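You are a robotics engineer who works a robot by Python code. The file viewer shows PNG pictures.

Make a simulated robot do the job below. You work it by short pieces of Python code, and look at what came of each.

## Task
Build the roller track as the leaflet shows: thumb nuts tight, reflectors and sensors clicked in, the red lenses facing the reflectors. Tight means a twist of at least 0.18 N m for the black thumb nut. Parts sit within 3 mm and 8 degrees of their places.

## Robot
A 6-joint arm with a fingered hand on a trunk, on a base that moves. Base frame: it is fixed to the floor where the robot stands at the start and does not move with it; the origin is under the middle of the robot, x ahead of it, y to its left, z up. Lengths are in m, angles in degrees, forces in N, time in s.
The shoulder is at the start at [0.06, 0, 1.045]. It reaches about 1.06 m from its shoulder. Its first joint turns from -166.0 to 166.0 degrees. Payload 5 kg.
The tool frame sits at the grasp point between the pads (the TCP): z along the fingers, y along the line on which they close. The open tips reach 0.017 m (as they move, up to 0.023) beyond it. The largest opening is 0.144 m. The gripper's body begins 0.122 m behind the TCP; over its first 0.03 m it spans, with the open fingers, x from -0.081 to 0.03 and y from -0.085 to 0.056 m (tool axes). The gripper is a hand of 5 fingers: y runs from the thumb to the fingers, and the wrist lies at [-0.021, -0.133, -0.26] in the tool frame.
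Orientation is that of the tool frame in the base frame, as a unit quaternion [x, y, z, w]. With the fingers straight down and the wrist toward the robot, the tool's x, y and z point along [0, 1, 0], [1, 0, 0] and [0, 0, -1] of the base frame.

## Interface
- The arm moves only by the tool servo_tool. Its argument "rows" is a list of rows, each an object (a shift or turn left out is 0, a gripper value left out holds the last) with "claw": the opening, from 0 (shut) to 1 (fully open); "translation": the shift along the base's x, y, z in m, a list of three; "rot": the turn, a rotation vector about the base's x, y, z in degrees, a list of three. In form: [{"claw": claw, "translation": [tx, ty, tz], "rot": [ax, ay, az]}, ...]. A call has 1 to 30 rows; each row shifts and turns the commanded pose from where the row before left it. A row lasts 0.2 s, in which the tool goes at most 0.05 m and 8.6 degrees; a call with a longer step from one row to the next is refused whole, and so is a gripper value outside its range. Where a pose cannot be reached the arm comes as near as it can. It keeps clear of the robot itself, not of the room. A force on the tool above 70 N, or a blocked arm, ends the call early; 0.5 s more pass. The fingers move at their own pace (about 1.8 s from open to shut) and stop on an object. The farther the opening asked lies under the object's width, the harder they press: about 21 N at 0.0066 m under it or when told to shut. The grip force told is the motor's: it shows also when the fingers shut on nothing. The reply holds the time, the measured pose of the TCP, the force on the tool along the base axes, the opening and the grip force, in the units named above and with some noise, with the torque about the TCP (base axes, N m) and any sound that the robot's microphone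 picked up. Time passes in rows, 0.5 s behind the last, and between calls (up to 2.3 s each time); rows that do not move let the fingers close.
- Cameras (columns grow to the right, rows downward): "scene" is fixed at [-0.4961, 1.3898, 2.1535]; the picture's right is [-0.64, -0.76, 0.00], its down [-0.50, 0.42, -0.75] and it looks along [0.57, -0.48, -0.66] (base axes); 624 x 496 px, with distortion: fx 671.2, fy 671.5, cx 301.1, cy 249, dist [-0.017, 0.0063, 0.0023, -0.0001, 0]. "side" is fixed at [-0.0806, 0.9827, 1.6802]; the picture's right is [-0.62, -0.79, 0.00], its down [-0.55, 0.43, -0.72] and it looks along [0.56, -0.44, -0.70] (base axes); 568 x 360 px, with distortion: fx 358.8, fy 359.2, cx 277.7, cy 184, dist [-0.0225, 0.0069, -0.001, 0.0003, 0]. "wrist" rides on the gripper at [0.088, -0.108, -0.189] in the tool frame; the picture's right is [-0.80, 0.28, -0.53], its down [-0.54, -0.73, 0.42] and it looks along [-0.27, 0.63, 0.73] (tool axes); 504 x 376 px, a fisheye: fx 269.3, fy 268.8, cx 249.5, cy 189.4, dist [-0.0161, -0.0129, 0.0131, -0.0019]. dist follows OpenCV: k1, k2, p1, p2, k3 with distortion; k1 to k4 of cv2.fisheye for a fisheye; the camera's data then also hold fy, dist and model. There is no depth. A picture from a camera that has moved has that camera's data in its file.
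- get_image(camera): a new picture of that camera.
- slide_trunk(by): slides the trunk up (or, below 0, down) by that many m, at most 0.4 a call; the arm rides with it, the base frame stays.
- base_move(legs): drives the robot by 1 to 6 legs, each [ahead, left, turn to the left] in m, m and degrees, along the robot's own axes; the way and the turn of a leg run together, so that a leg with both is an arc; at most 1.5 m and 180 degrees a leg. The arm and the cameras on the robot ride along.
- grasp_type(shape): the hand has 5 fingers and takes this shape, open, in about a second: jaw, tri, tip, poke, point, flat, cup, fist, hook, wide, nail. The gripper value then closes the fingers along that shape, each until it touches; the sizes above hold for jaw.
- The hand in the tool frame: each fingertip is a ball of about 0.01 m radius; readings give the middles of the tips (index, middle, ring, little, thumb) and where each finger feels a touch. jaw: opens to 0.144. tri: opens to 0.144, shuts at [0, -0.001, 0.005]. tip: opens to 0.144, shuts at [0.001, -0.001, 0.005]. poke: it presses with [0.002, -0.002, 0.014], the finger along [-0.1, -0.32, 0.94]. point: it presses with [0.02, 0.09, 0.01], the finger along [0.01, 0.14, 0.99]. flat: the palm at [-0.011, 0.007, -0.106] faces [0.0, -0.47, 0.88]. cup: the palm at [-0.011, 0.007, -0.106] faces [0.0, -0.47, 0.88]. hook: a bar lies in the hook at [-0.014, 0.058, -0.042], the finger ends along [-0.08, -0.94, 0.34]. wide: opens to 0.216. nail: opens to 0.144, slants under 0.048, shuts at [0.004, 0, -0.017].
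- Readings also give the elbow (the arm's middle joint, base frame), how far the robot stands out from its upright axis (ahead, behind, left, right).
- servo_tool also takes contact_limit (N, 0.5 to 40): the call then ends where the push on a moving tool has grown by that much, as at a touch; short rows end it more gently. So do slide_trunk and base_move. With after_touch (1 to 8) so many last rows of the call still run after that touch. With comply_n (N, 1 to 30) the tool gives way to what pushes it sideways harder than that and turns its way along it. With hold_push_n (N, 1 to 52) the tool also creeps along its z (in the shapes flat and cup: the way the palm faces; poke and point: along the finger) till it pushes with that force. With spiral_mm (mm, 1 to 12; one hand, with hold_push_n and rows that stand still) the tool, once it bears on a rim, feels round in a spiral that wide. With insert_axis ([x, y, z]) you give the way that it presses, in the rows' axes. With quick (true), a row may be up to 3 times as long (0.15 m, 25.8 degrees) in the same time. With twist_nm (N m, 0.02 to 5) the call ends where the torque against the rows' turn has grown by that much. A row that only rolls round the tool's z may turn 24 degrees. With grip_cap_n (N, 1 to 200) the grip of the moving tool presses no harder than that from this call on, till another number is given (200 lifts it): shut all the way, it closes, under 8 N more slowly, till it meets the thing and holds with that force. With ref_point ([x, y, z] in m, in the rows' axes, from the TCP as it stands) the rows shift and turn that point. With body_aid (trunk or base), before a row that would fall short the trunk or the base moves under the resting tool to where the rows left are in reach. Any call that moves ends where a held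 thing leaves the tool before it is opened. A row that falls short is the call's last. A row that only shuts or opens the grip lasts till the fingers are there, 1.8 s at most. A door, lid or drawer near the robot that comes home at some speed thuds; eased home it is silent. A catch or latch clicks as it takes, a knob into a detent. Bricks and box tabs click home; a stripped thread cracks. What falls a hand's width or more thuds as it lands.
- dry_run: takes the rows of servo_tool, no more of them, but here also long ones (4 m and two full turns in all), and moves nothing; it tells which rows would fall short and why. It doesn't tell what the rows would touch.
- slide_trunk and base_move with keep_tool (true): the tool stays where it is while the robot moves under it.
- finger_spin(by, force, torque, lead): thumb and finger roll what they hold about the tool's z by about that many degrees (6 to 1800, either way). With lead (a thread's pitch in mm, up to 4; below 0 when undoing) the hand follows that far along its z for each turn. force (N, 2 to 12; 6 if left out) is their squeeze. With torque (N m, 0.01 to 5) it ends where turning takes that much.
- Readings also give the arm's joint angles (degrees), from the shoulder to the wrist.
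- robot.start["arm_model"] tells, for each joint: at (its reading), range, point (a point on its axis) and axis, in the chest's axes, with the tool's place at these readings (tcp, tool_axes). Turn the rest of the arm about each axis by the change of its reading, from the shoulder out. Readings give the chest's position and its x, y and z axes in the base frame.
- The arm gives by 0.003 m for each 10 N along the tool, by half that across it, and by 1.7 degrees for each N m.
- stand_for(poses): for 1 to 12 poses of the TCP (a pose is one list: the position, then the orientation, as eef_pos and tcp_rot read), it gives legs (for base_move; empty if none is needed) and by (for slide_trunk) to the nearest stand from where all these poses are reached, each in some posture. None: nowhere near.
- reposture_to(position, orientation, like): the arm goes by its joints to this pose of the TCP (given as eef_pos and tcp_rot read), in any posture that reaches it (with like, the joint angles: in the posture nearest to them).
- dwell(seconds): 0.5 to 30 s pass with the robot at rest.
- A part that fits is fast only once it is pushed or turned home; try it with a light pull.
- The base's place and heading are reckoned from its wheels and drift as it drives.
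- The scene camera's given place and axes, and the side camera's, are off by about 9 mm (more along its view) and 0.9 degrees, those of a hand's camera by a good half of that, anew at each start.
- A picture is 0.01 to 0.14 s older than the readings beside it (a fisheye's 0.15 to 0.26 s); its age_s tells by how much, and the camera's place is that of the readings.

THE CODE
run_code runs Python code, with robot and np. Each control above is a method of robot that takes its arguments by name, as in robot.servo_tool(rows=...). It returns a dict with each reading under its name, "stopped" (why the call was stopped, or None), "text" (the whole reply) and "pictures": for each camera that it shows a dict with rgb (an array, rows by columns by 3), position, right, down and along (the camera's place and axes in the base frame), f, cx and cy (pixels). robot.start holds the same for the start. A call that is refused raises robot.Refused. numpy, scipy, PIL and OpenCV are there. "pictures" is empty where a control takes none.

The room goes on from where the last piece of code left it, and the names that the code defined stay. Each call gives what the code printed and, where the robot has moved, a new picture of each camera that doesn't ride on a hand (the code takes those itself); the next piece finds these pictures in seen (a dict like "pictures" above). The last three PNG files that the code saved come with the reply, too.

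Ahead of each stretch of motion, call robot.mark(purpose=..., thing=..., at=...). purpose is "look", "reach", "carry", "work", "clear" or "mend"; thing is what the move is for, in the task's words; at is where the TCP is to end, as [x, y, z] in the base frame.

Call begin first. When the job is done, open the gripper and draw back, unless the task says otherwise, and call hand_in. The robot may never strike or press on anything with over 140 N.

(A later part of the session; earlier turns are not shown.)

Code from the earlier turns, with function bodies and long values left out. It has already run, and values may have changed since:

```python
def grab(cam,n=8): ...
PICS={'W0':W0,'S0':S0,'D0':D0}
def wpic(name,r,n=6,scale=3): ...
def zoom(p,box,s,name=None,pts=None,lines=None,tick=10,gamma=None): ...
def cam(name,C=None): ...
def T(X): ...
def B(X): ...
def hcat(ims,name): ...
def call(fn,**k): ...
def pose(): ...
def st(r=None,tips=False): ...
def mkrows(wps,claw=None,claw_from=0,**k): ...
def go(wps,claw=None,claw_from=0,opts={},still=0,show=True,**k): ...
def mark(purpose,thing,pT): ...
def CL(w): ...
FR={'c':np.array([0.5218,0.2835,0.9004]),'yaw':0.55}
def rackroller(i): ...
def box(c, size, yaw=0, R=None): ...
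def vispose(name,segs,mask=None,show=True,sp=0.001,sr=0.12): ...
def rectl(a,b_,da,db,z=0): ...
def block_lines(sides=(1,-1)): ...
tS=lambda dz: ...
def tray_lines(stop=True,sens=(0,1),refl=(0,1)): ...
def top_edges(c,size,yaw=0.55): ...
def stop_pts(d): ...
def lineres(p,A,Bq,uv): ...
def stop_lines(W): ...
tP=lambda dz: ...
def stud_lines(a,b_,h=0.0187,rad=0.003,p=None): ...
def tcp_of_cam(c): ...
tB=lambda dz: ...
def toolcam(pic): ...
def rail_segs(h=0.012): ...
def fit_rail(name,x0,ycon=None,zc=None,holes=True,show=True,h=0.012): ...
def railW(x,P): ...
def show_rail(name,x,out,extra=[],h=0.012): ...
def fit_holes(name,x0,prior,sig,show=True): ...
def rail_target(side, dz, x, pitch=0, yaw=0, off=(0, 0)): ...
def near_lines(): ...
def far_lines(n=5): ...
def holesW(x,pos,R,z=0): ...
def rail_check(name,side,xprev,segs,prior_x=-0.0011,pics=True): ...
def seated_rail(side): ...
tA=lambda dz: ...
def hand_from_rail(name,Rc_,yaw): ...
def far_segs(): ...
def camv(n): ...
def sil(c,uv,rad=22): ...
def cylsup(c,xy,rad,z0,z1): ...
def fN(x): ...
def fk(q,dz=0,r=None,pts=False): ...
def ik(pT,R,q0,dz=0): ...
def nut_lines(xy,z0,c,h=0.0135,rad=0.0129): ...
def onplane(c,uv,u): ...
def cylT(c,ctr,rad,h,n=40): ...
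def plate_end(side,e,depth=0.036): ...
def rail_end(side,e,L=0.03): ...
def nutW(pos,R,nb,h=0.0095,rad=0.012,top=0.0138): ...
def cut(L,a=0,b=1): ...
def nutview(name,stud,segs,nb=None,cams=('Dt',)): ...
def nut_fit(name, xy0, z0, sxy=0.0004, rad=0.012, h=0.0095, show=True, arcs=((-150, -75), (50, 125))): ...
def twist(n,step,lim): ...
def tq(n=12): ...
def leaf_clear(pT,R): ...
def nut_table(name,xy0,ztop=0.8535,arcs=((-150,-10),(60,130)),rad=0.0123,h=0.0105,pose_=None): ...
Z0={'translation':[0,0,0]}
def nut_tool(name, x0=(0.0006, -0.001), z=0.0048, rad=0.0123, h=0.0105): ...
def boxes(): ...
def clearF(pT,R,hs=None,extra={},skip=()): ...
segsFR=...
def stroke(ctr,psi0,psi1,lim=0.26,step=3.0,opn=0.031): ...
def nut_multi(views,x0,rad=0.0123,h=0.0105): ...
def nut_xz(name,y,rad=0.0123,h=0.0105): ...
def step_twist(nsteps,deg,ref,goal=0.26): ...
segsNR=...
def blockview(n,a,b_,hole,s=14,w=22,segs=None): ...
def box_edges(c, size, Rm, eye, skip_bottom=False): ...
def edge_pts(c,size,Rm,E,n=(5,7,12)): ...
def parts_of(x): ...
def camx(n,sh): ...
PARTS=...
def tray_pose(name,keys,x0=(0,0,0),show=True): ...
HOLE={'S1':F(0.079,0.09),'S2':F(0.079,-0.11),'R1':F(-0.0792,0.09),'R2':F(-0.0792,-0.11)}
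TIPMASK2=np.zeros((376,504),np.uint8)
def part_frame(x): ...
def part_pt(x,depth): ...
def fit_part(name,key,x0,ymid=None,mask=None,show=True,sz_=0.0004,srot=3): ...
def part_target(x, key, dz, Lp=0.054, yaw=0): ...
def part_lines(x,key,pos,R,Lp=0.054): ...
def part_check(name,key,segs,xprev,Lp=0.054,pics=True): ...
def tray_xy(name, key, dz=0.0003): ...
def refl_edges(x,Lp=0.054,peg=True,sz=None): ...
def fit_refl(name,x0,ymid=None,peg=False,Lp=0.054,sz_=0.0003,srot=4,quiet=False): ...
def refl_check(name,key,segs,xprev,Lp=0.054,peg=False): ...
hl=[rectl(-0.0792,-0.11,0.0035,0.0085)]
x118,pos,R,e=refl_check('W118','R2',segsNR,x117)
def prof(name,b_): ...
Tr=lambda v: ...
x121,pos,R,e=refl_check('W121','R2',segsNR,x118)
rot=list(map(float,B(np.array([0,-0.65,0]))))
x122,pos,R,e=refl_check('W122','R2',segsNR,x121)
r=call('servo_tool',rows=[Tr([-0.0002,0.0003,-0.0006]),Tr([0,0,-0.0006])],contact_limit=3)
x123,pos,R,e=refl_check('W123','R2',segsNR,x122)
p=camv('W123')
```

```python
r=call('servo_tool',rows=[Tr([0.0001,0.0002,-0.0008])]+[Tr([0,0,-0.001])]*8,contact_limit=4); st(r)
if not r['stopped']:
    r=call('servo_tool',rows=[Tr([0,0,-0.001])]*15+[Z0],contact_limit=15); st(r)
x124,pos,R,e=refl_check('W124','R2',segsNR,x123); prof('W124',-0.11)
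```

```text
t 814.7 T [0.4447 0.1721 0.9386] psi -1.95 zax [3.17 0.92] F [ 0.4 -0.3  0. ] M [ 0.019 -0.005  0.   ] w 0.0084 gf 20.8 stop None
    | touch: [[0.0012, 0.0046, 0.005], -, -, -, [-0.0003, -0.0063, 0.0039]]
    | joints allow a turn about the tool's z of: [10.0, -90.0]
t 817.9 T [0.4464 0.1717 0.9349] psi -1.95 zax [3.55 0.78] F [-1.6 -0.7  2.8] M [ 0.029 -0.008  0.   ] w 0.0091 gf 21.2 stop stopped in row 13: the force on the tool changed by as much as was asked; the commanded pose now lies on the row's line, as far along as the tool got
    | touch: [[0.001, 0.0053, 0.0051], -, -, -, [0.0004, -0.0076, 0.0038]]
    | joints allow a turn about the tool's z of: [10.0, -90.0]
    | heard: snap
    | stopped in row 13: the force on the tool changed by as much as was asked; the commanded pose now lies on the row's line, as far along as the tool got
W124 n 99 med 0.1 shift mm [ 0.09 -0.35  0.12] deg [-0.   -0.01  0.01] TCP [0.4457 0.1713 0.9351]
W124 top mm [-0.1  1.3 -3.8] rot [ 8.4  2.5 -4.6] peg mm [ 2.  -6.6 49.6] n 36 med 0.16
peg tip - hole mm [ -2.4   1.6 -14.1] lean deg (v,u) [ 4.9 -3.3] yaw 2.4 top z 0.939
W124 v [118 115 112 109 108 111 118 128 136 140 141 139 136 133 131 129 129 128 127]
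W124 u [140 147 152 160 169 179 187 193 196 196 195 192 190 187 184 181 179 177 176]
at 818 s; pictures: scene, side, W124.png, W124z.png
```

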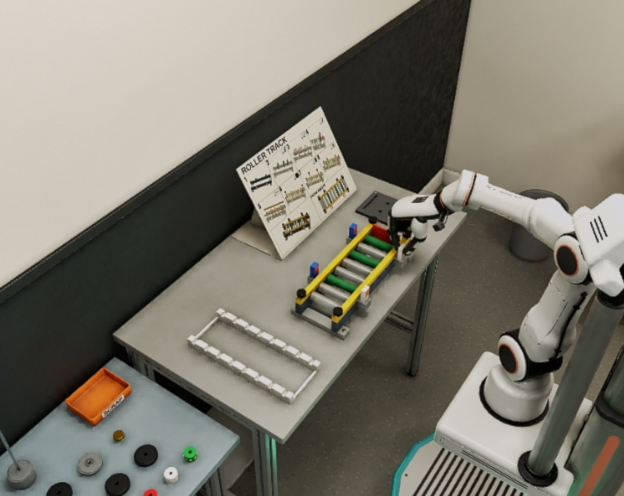

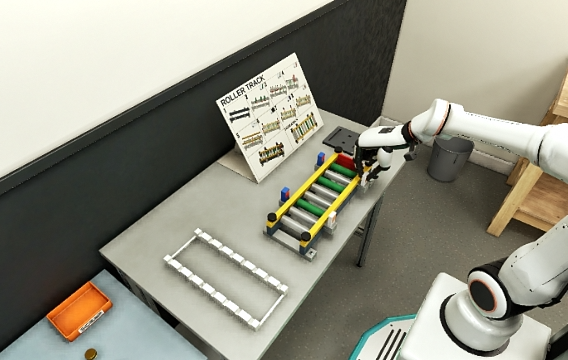

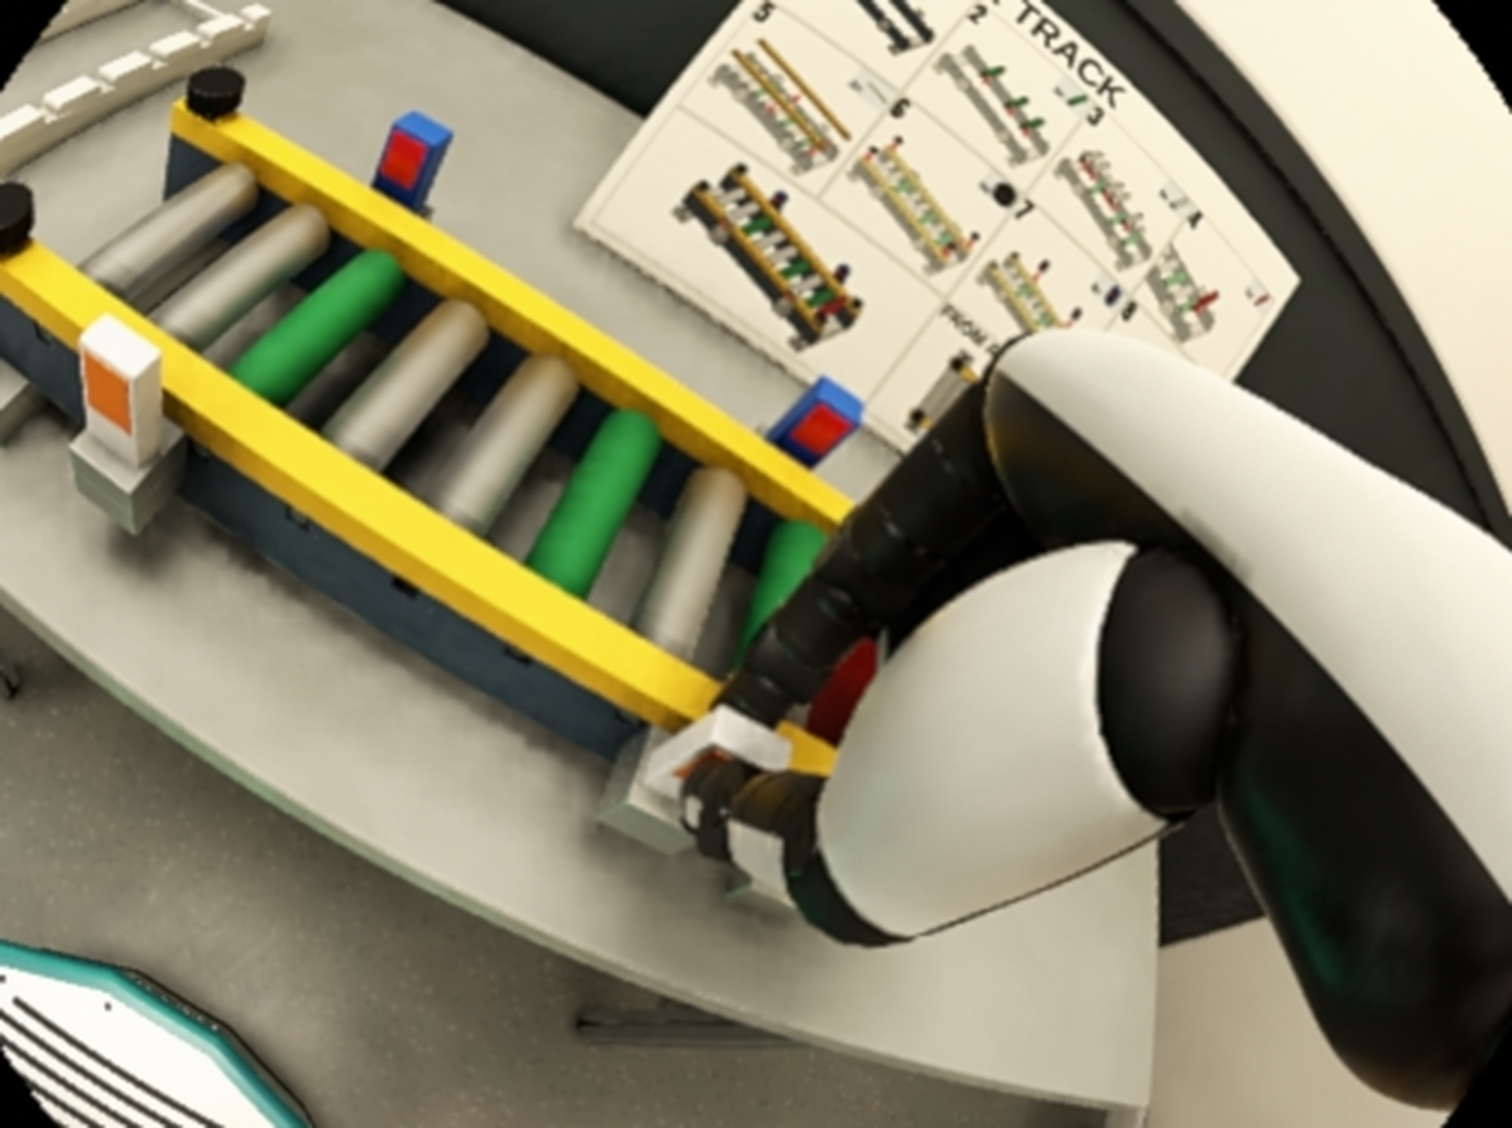

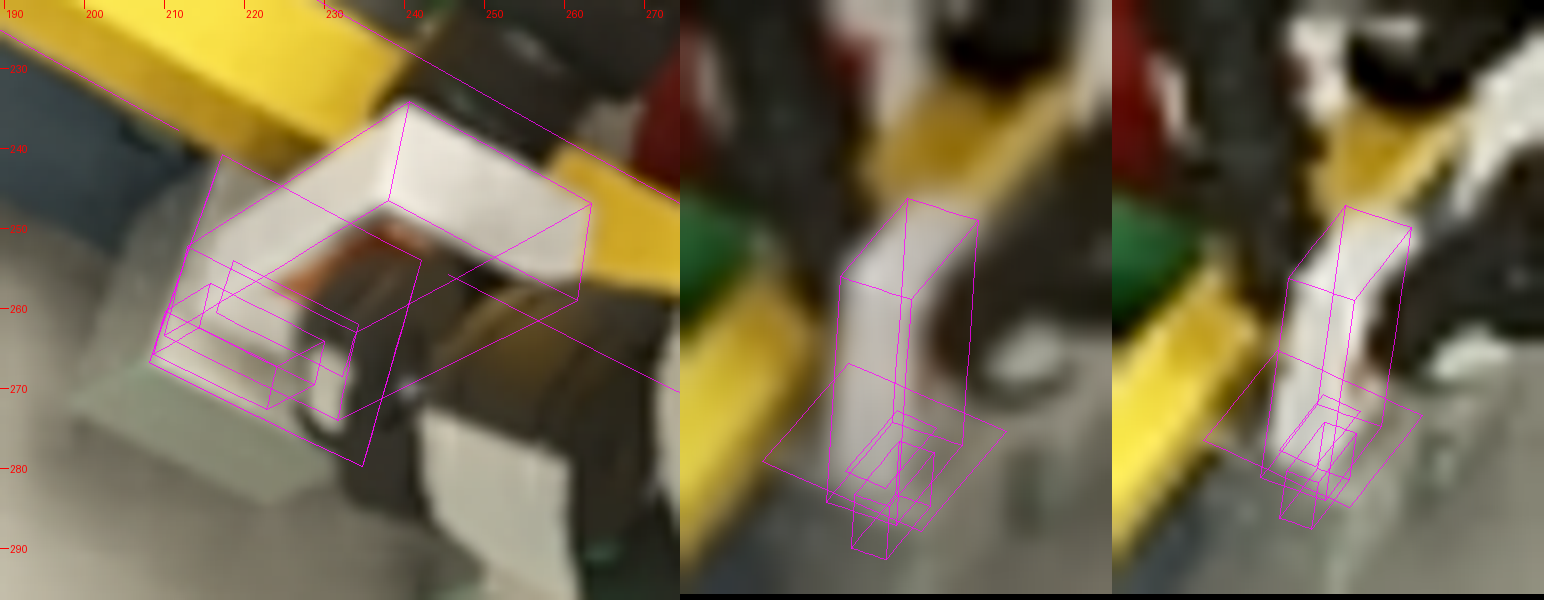

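```python
r=call('servo_tool',rows=[Tr([0,0,0.0008])]*4+[Z0]*3,contact_limit=8); st(r)
Fz=T(r['contact_force'])[2]
if Fz<-1.2:
    p0=T(pose()[0]); endp=np.array([0.40,0.03,1.06])
    wps=[(p0+[0,0,0.06],None),(endp,None)]
    rows=mkrows(wps,claw=0.7,claw_from=1.0,vmax=[0.02,0.04],blend=0.02)
    d=robot.dry_run(rows=rows); print(d['text'][:400])
    mark('clear','white reflector 2',endp)
    r=call('servo_tool',rows=[{'claw':CL(0.022)}]); st(r)
    r=go(wps,claw=0.7,claw_from=1.0,vmax=[0.02,0.04],blend=0.02,still=2)
    wpic('W125',r,n=10)
```

```text
t 819.4 T [0.4461 0.1716 0.9353] psi -1.95 zax [3.55 0.78] F [ 1.   1.6 -3.5] M [-0.013 -0.048  0.04 ] w 0.0088 gf 20.9 stop None
    | mean force: [0.7, 1.07, -4.19]
    | touch: [[0.0012, 0.0046, 0.0052], -, -, -, [0.0005, -0.0069, 0.0042]]
    | joints allow a turn about the tool's z of: [10.0, -90.0]
every row is in reach
fingertips at the last pose, as now bent (base frame): [[0.389, 0.137, 1.057], [0.373, 0.118, 1.146], [0.374, 0.093, 1.154], [0.377, 0.076, 1.161], [0.363, 0.129, 1.058]]
t 821.8 T [0.4467 0.1717 0.9352] psi -1.95 zax [3.55 0.78] F [ 0.6 -0.4 -0.9] M [-0.01   0.003 -0.04 ] w 0.0206 gf 0.0 stop None
    | mean force: [-0.16, 0.17, -0.73]
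    | joints allow a turn about the tool's z of: [10.0, -90.0]
t 824.3 T [0.3975 0.0293 1.0624] psi -1.87 zax [3.19 1.08] F [-0.6 -0.3  0.4] M [0.037 0.021 0.   ] w 0.1037 gf 0.0 stop None
    | mean force: [-0.12, -0.35, 0.22]
    | joints allow a turn about the tool's z of: [170.0, -70.0]
at 824 s; pictures: scene, side, W125.png
```

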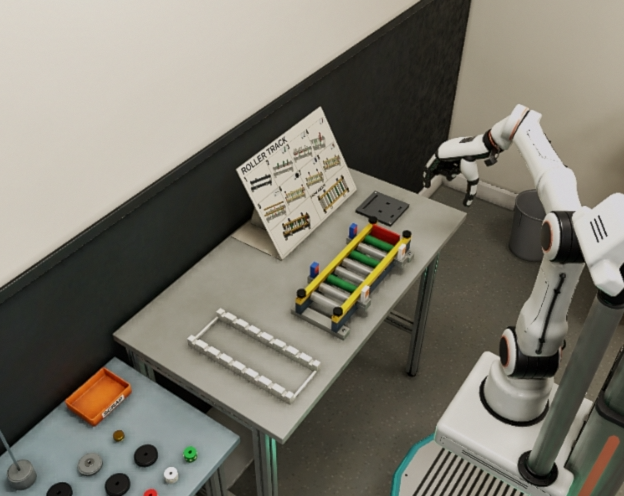

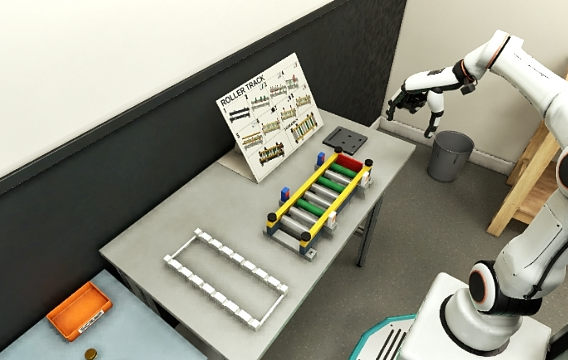

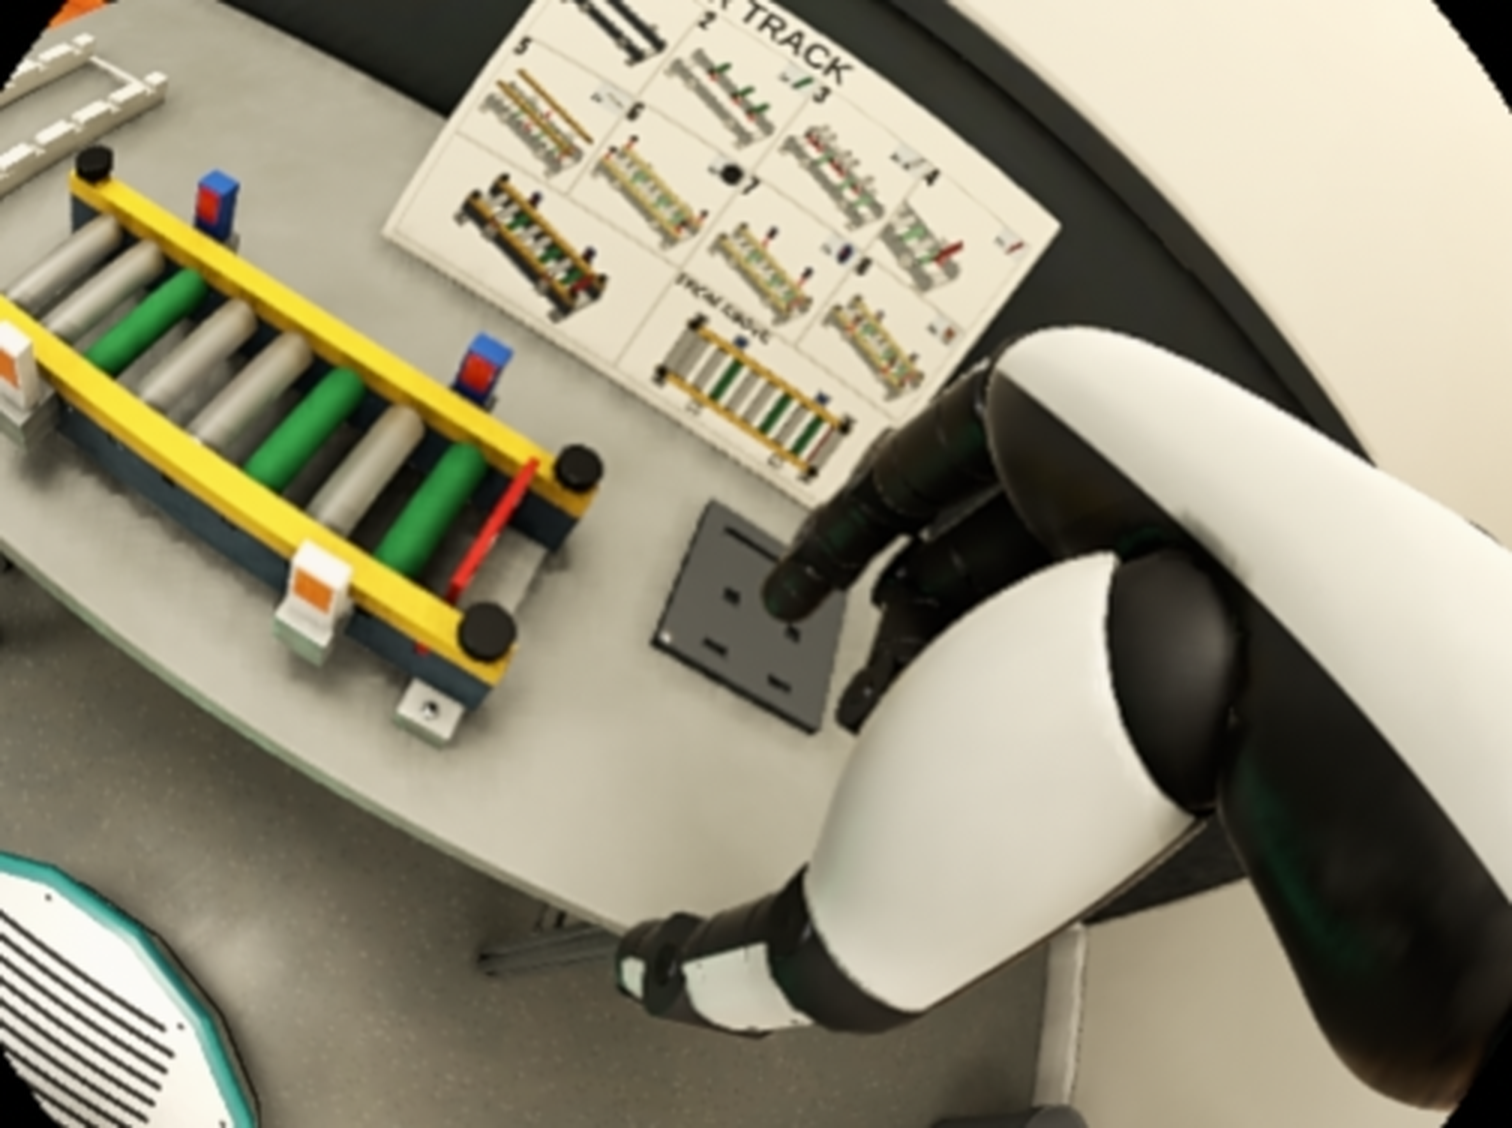

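```python
p,pos,R=vispose('W125',segsNR+segsFR,sr=0.1)
L=[]
for k in HOLE:
    sz=PARTS[k][1].copy(); sz[2]=0.042; L+=box(HOLE[k]+[0,0,sz[2]/2],sz,FR['yaw'])
zoom(p,(0,40,220,255),6,'finalW.png',lines=L,gamma=.85)
PICS['Sf']=grab('scene',16);PICS['Df']=grab('side',16)
hcat([zoom(cam('Sf'),(285,210,425,345),6,lines=L,gamma=.85,tick=0),zoom(cam('Df'),(258,143,383,265),6,lines=L,gamma=.85,tick=0)],'finalS.png')
zoom(PICS['W116'],(150,20,300,145),8,'leafabove.png',tick=0)
```

```text
W125 n 307 med 0.11 shift mm [ 0.13  0.1  -2.26] deg [-0.2  -0.67  0.  ] TCP [0.3978 0.0298 1.0594]
at 824 s; pictures: finalW.png, finalS.png, leafabove.png
```

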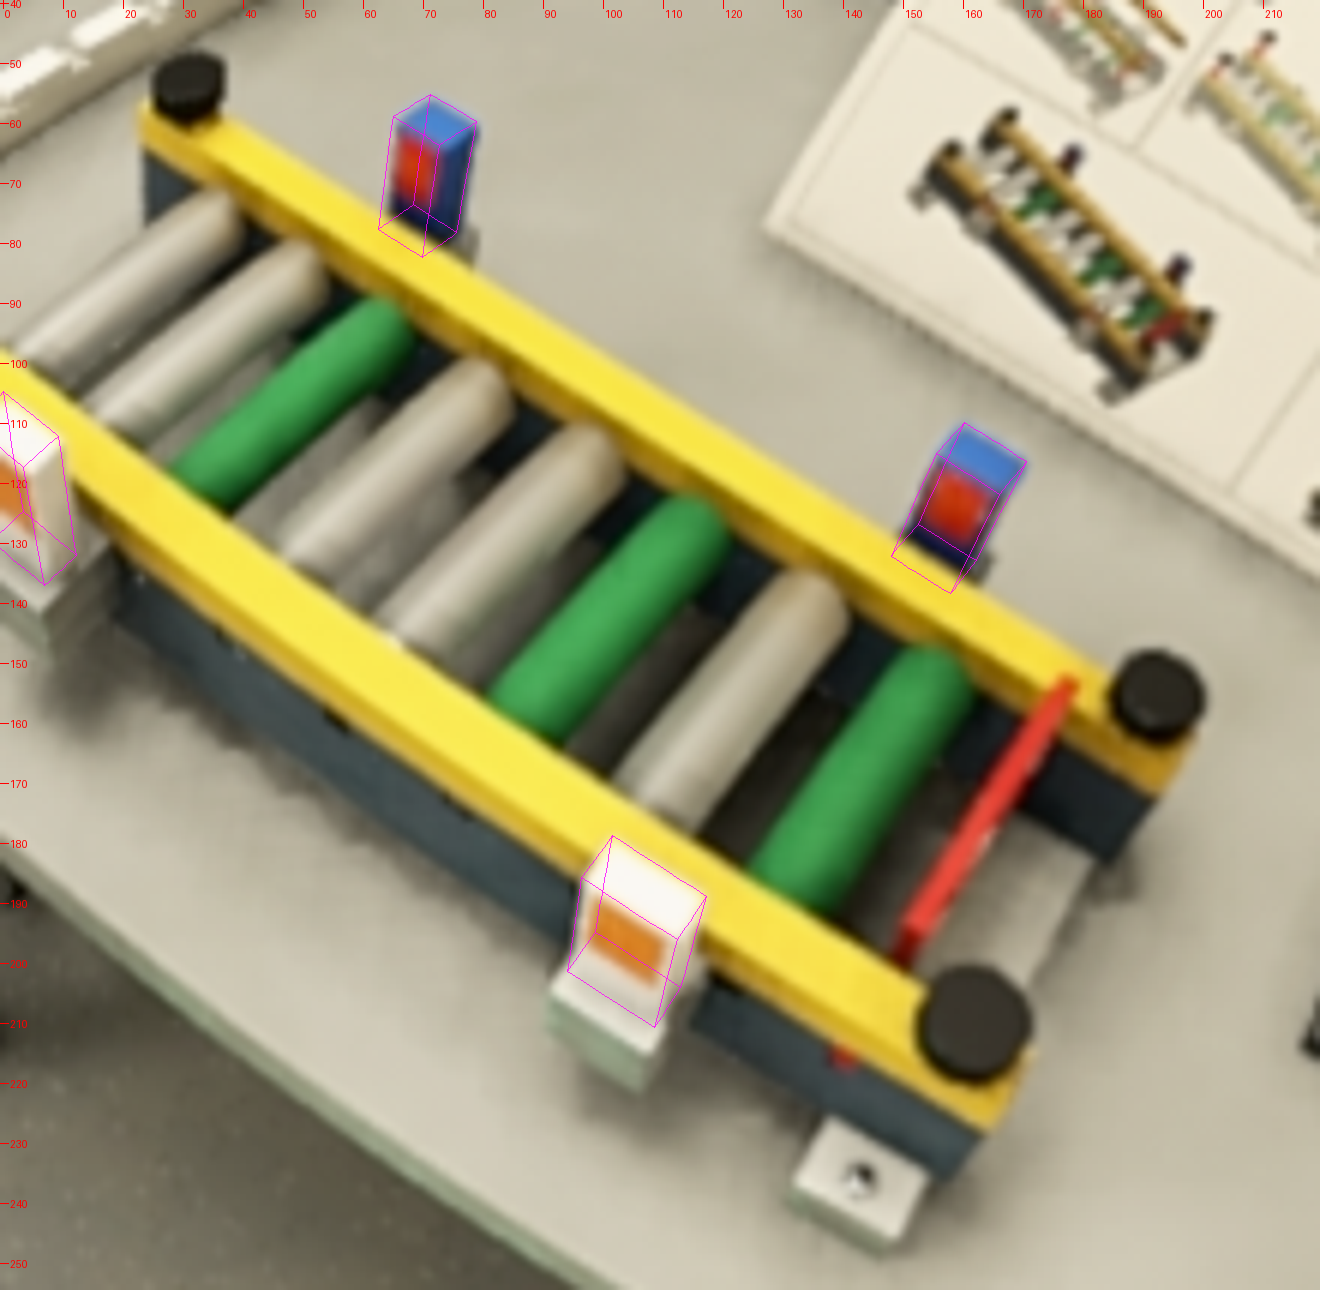

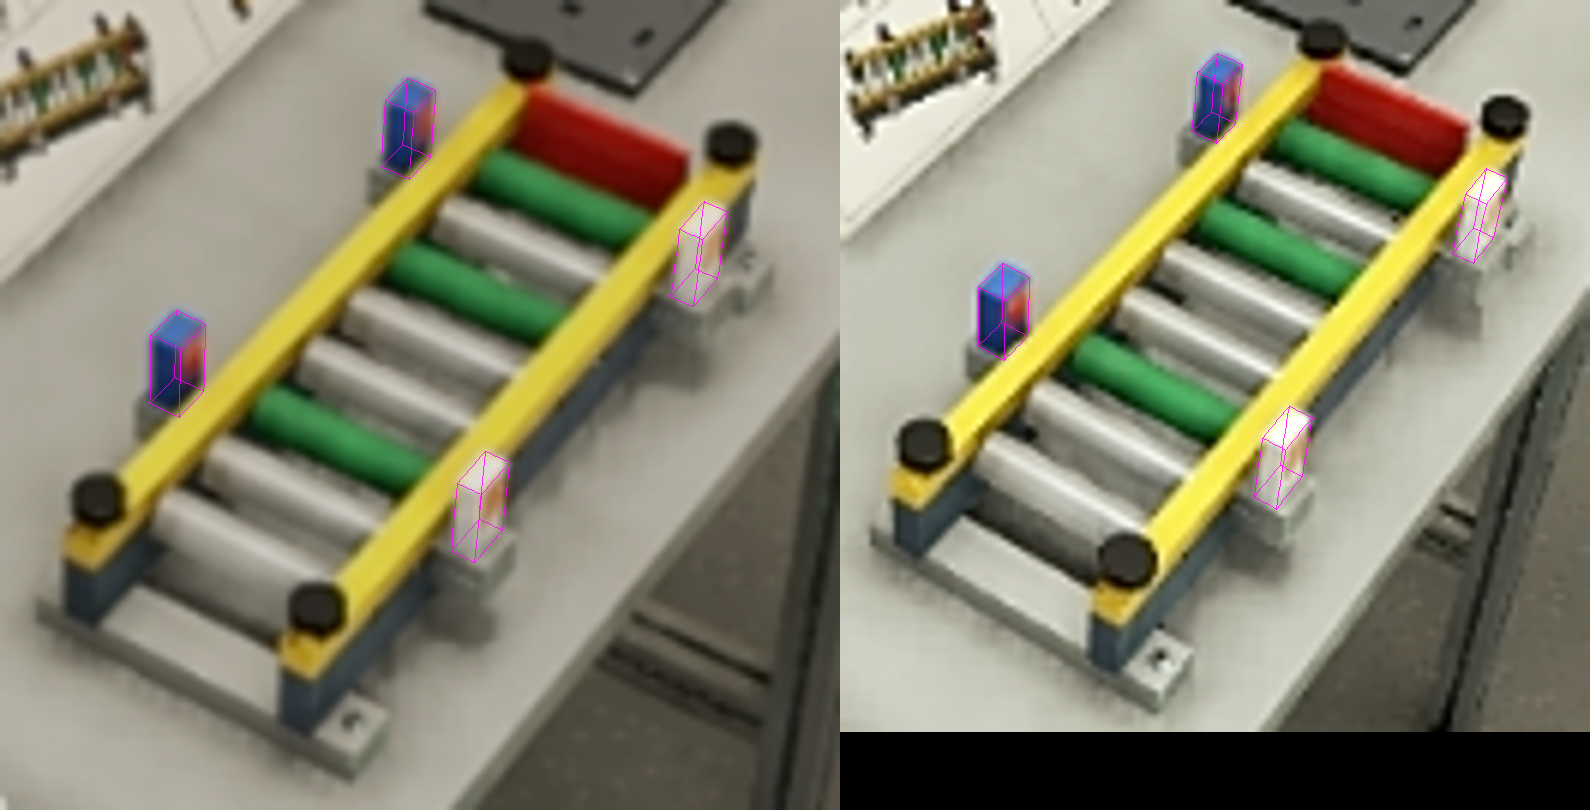

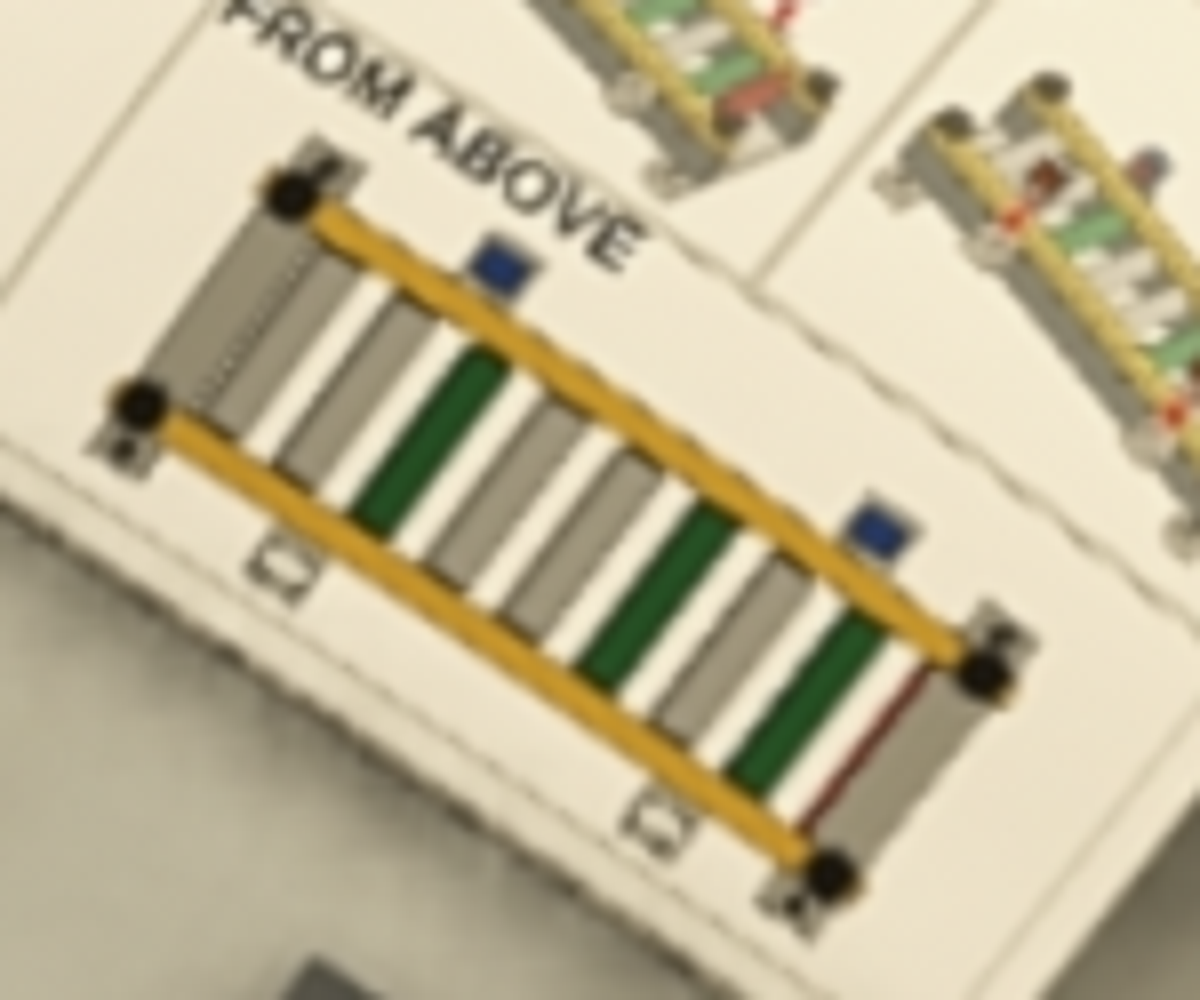

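Request:
hand_in()

```text
Handed in.
```

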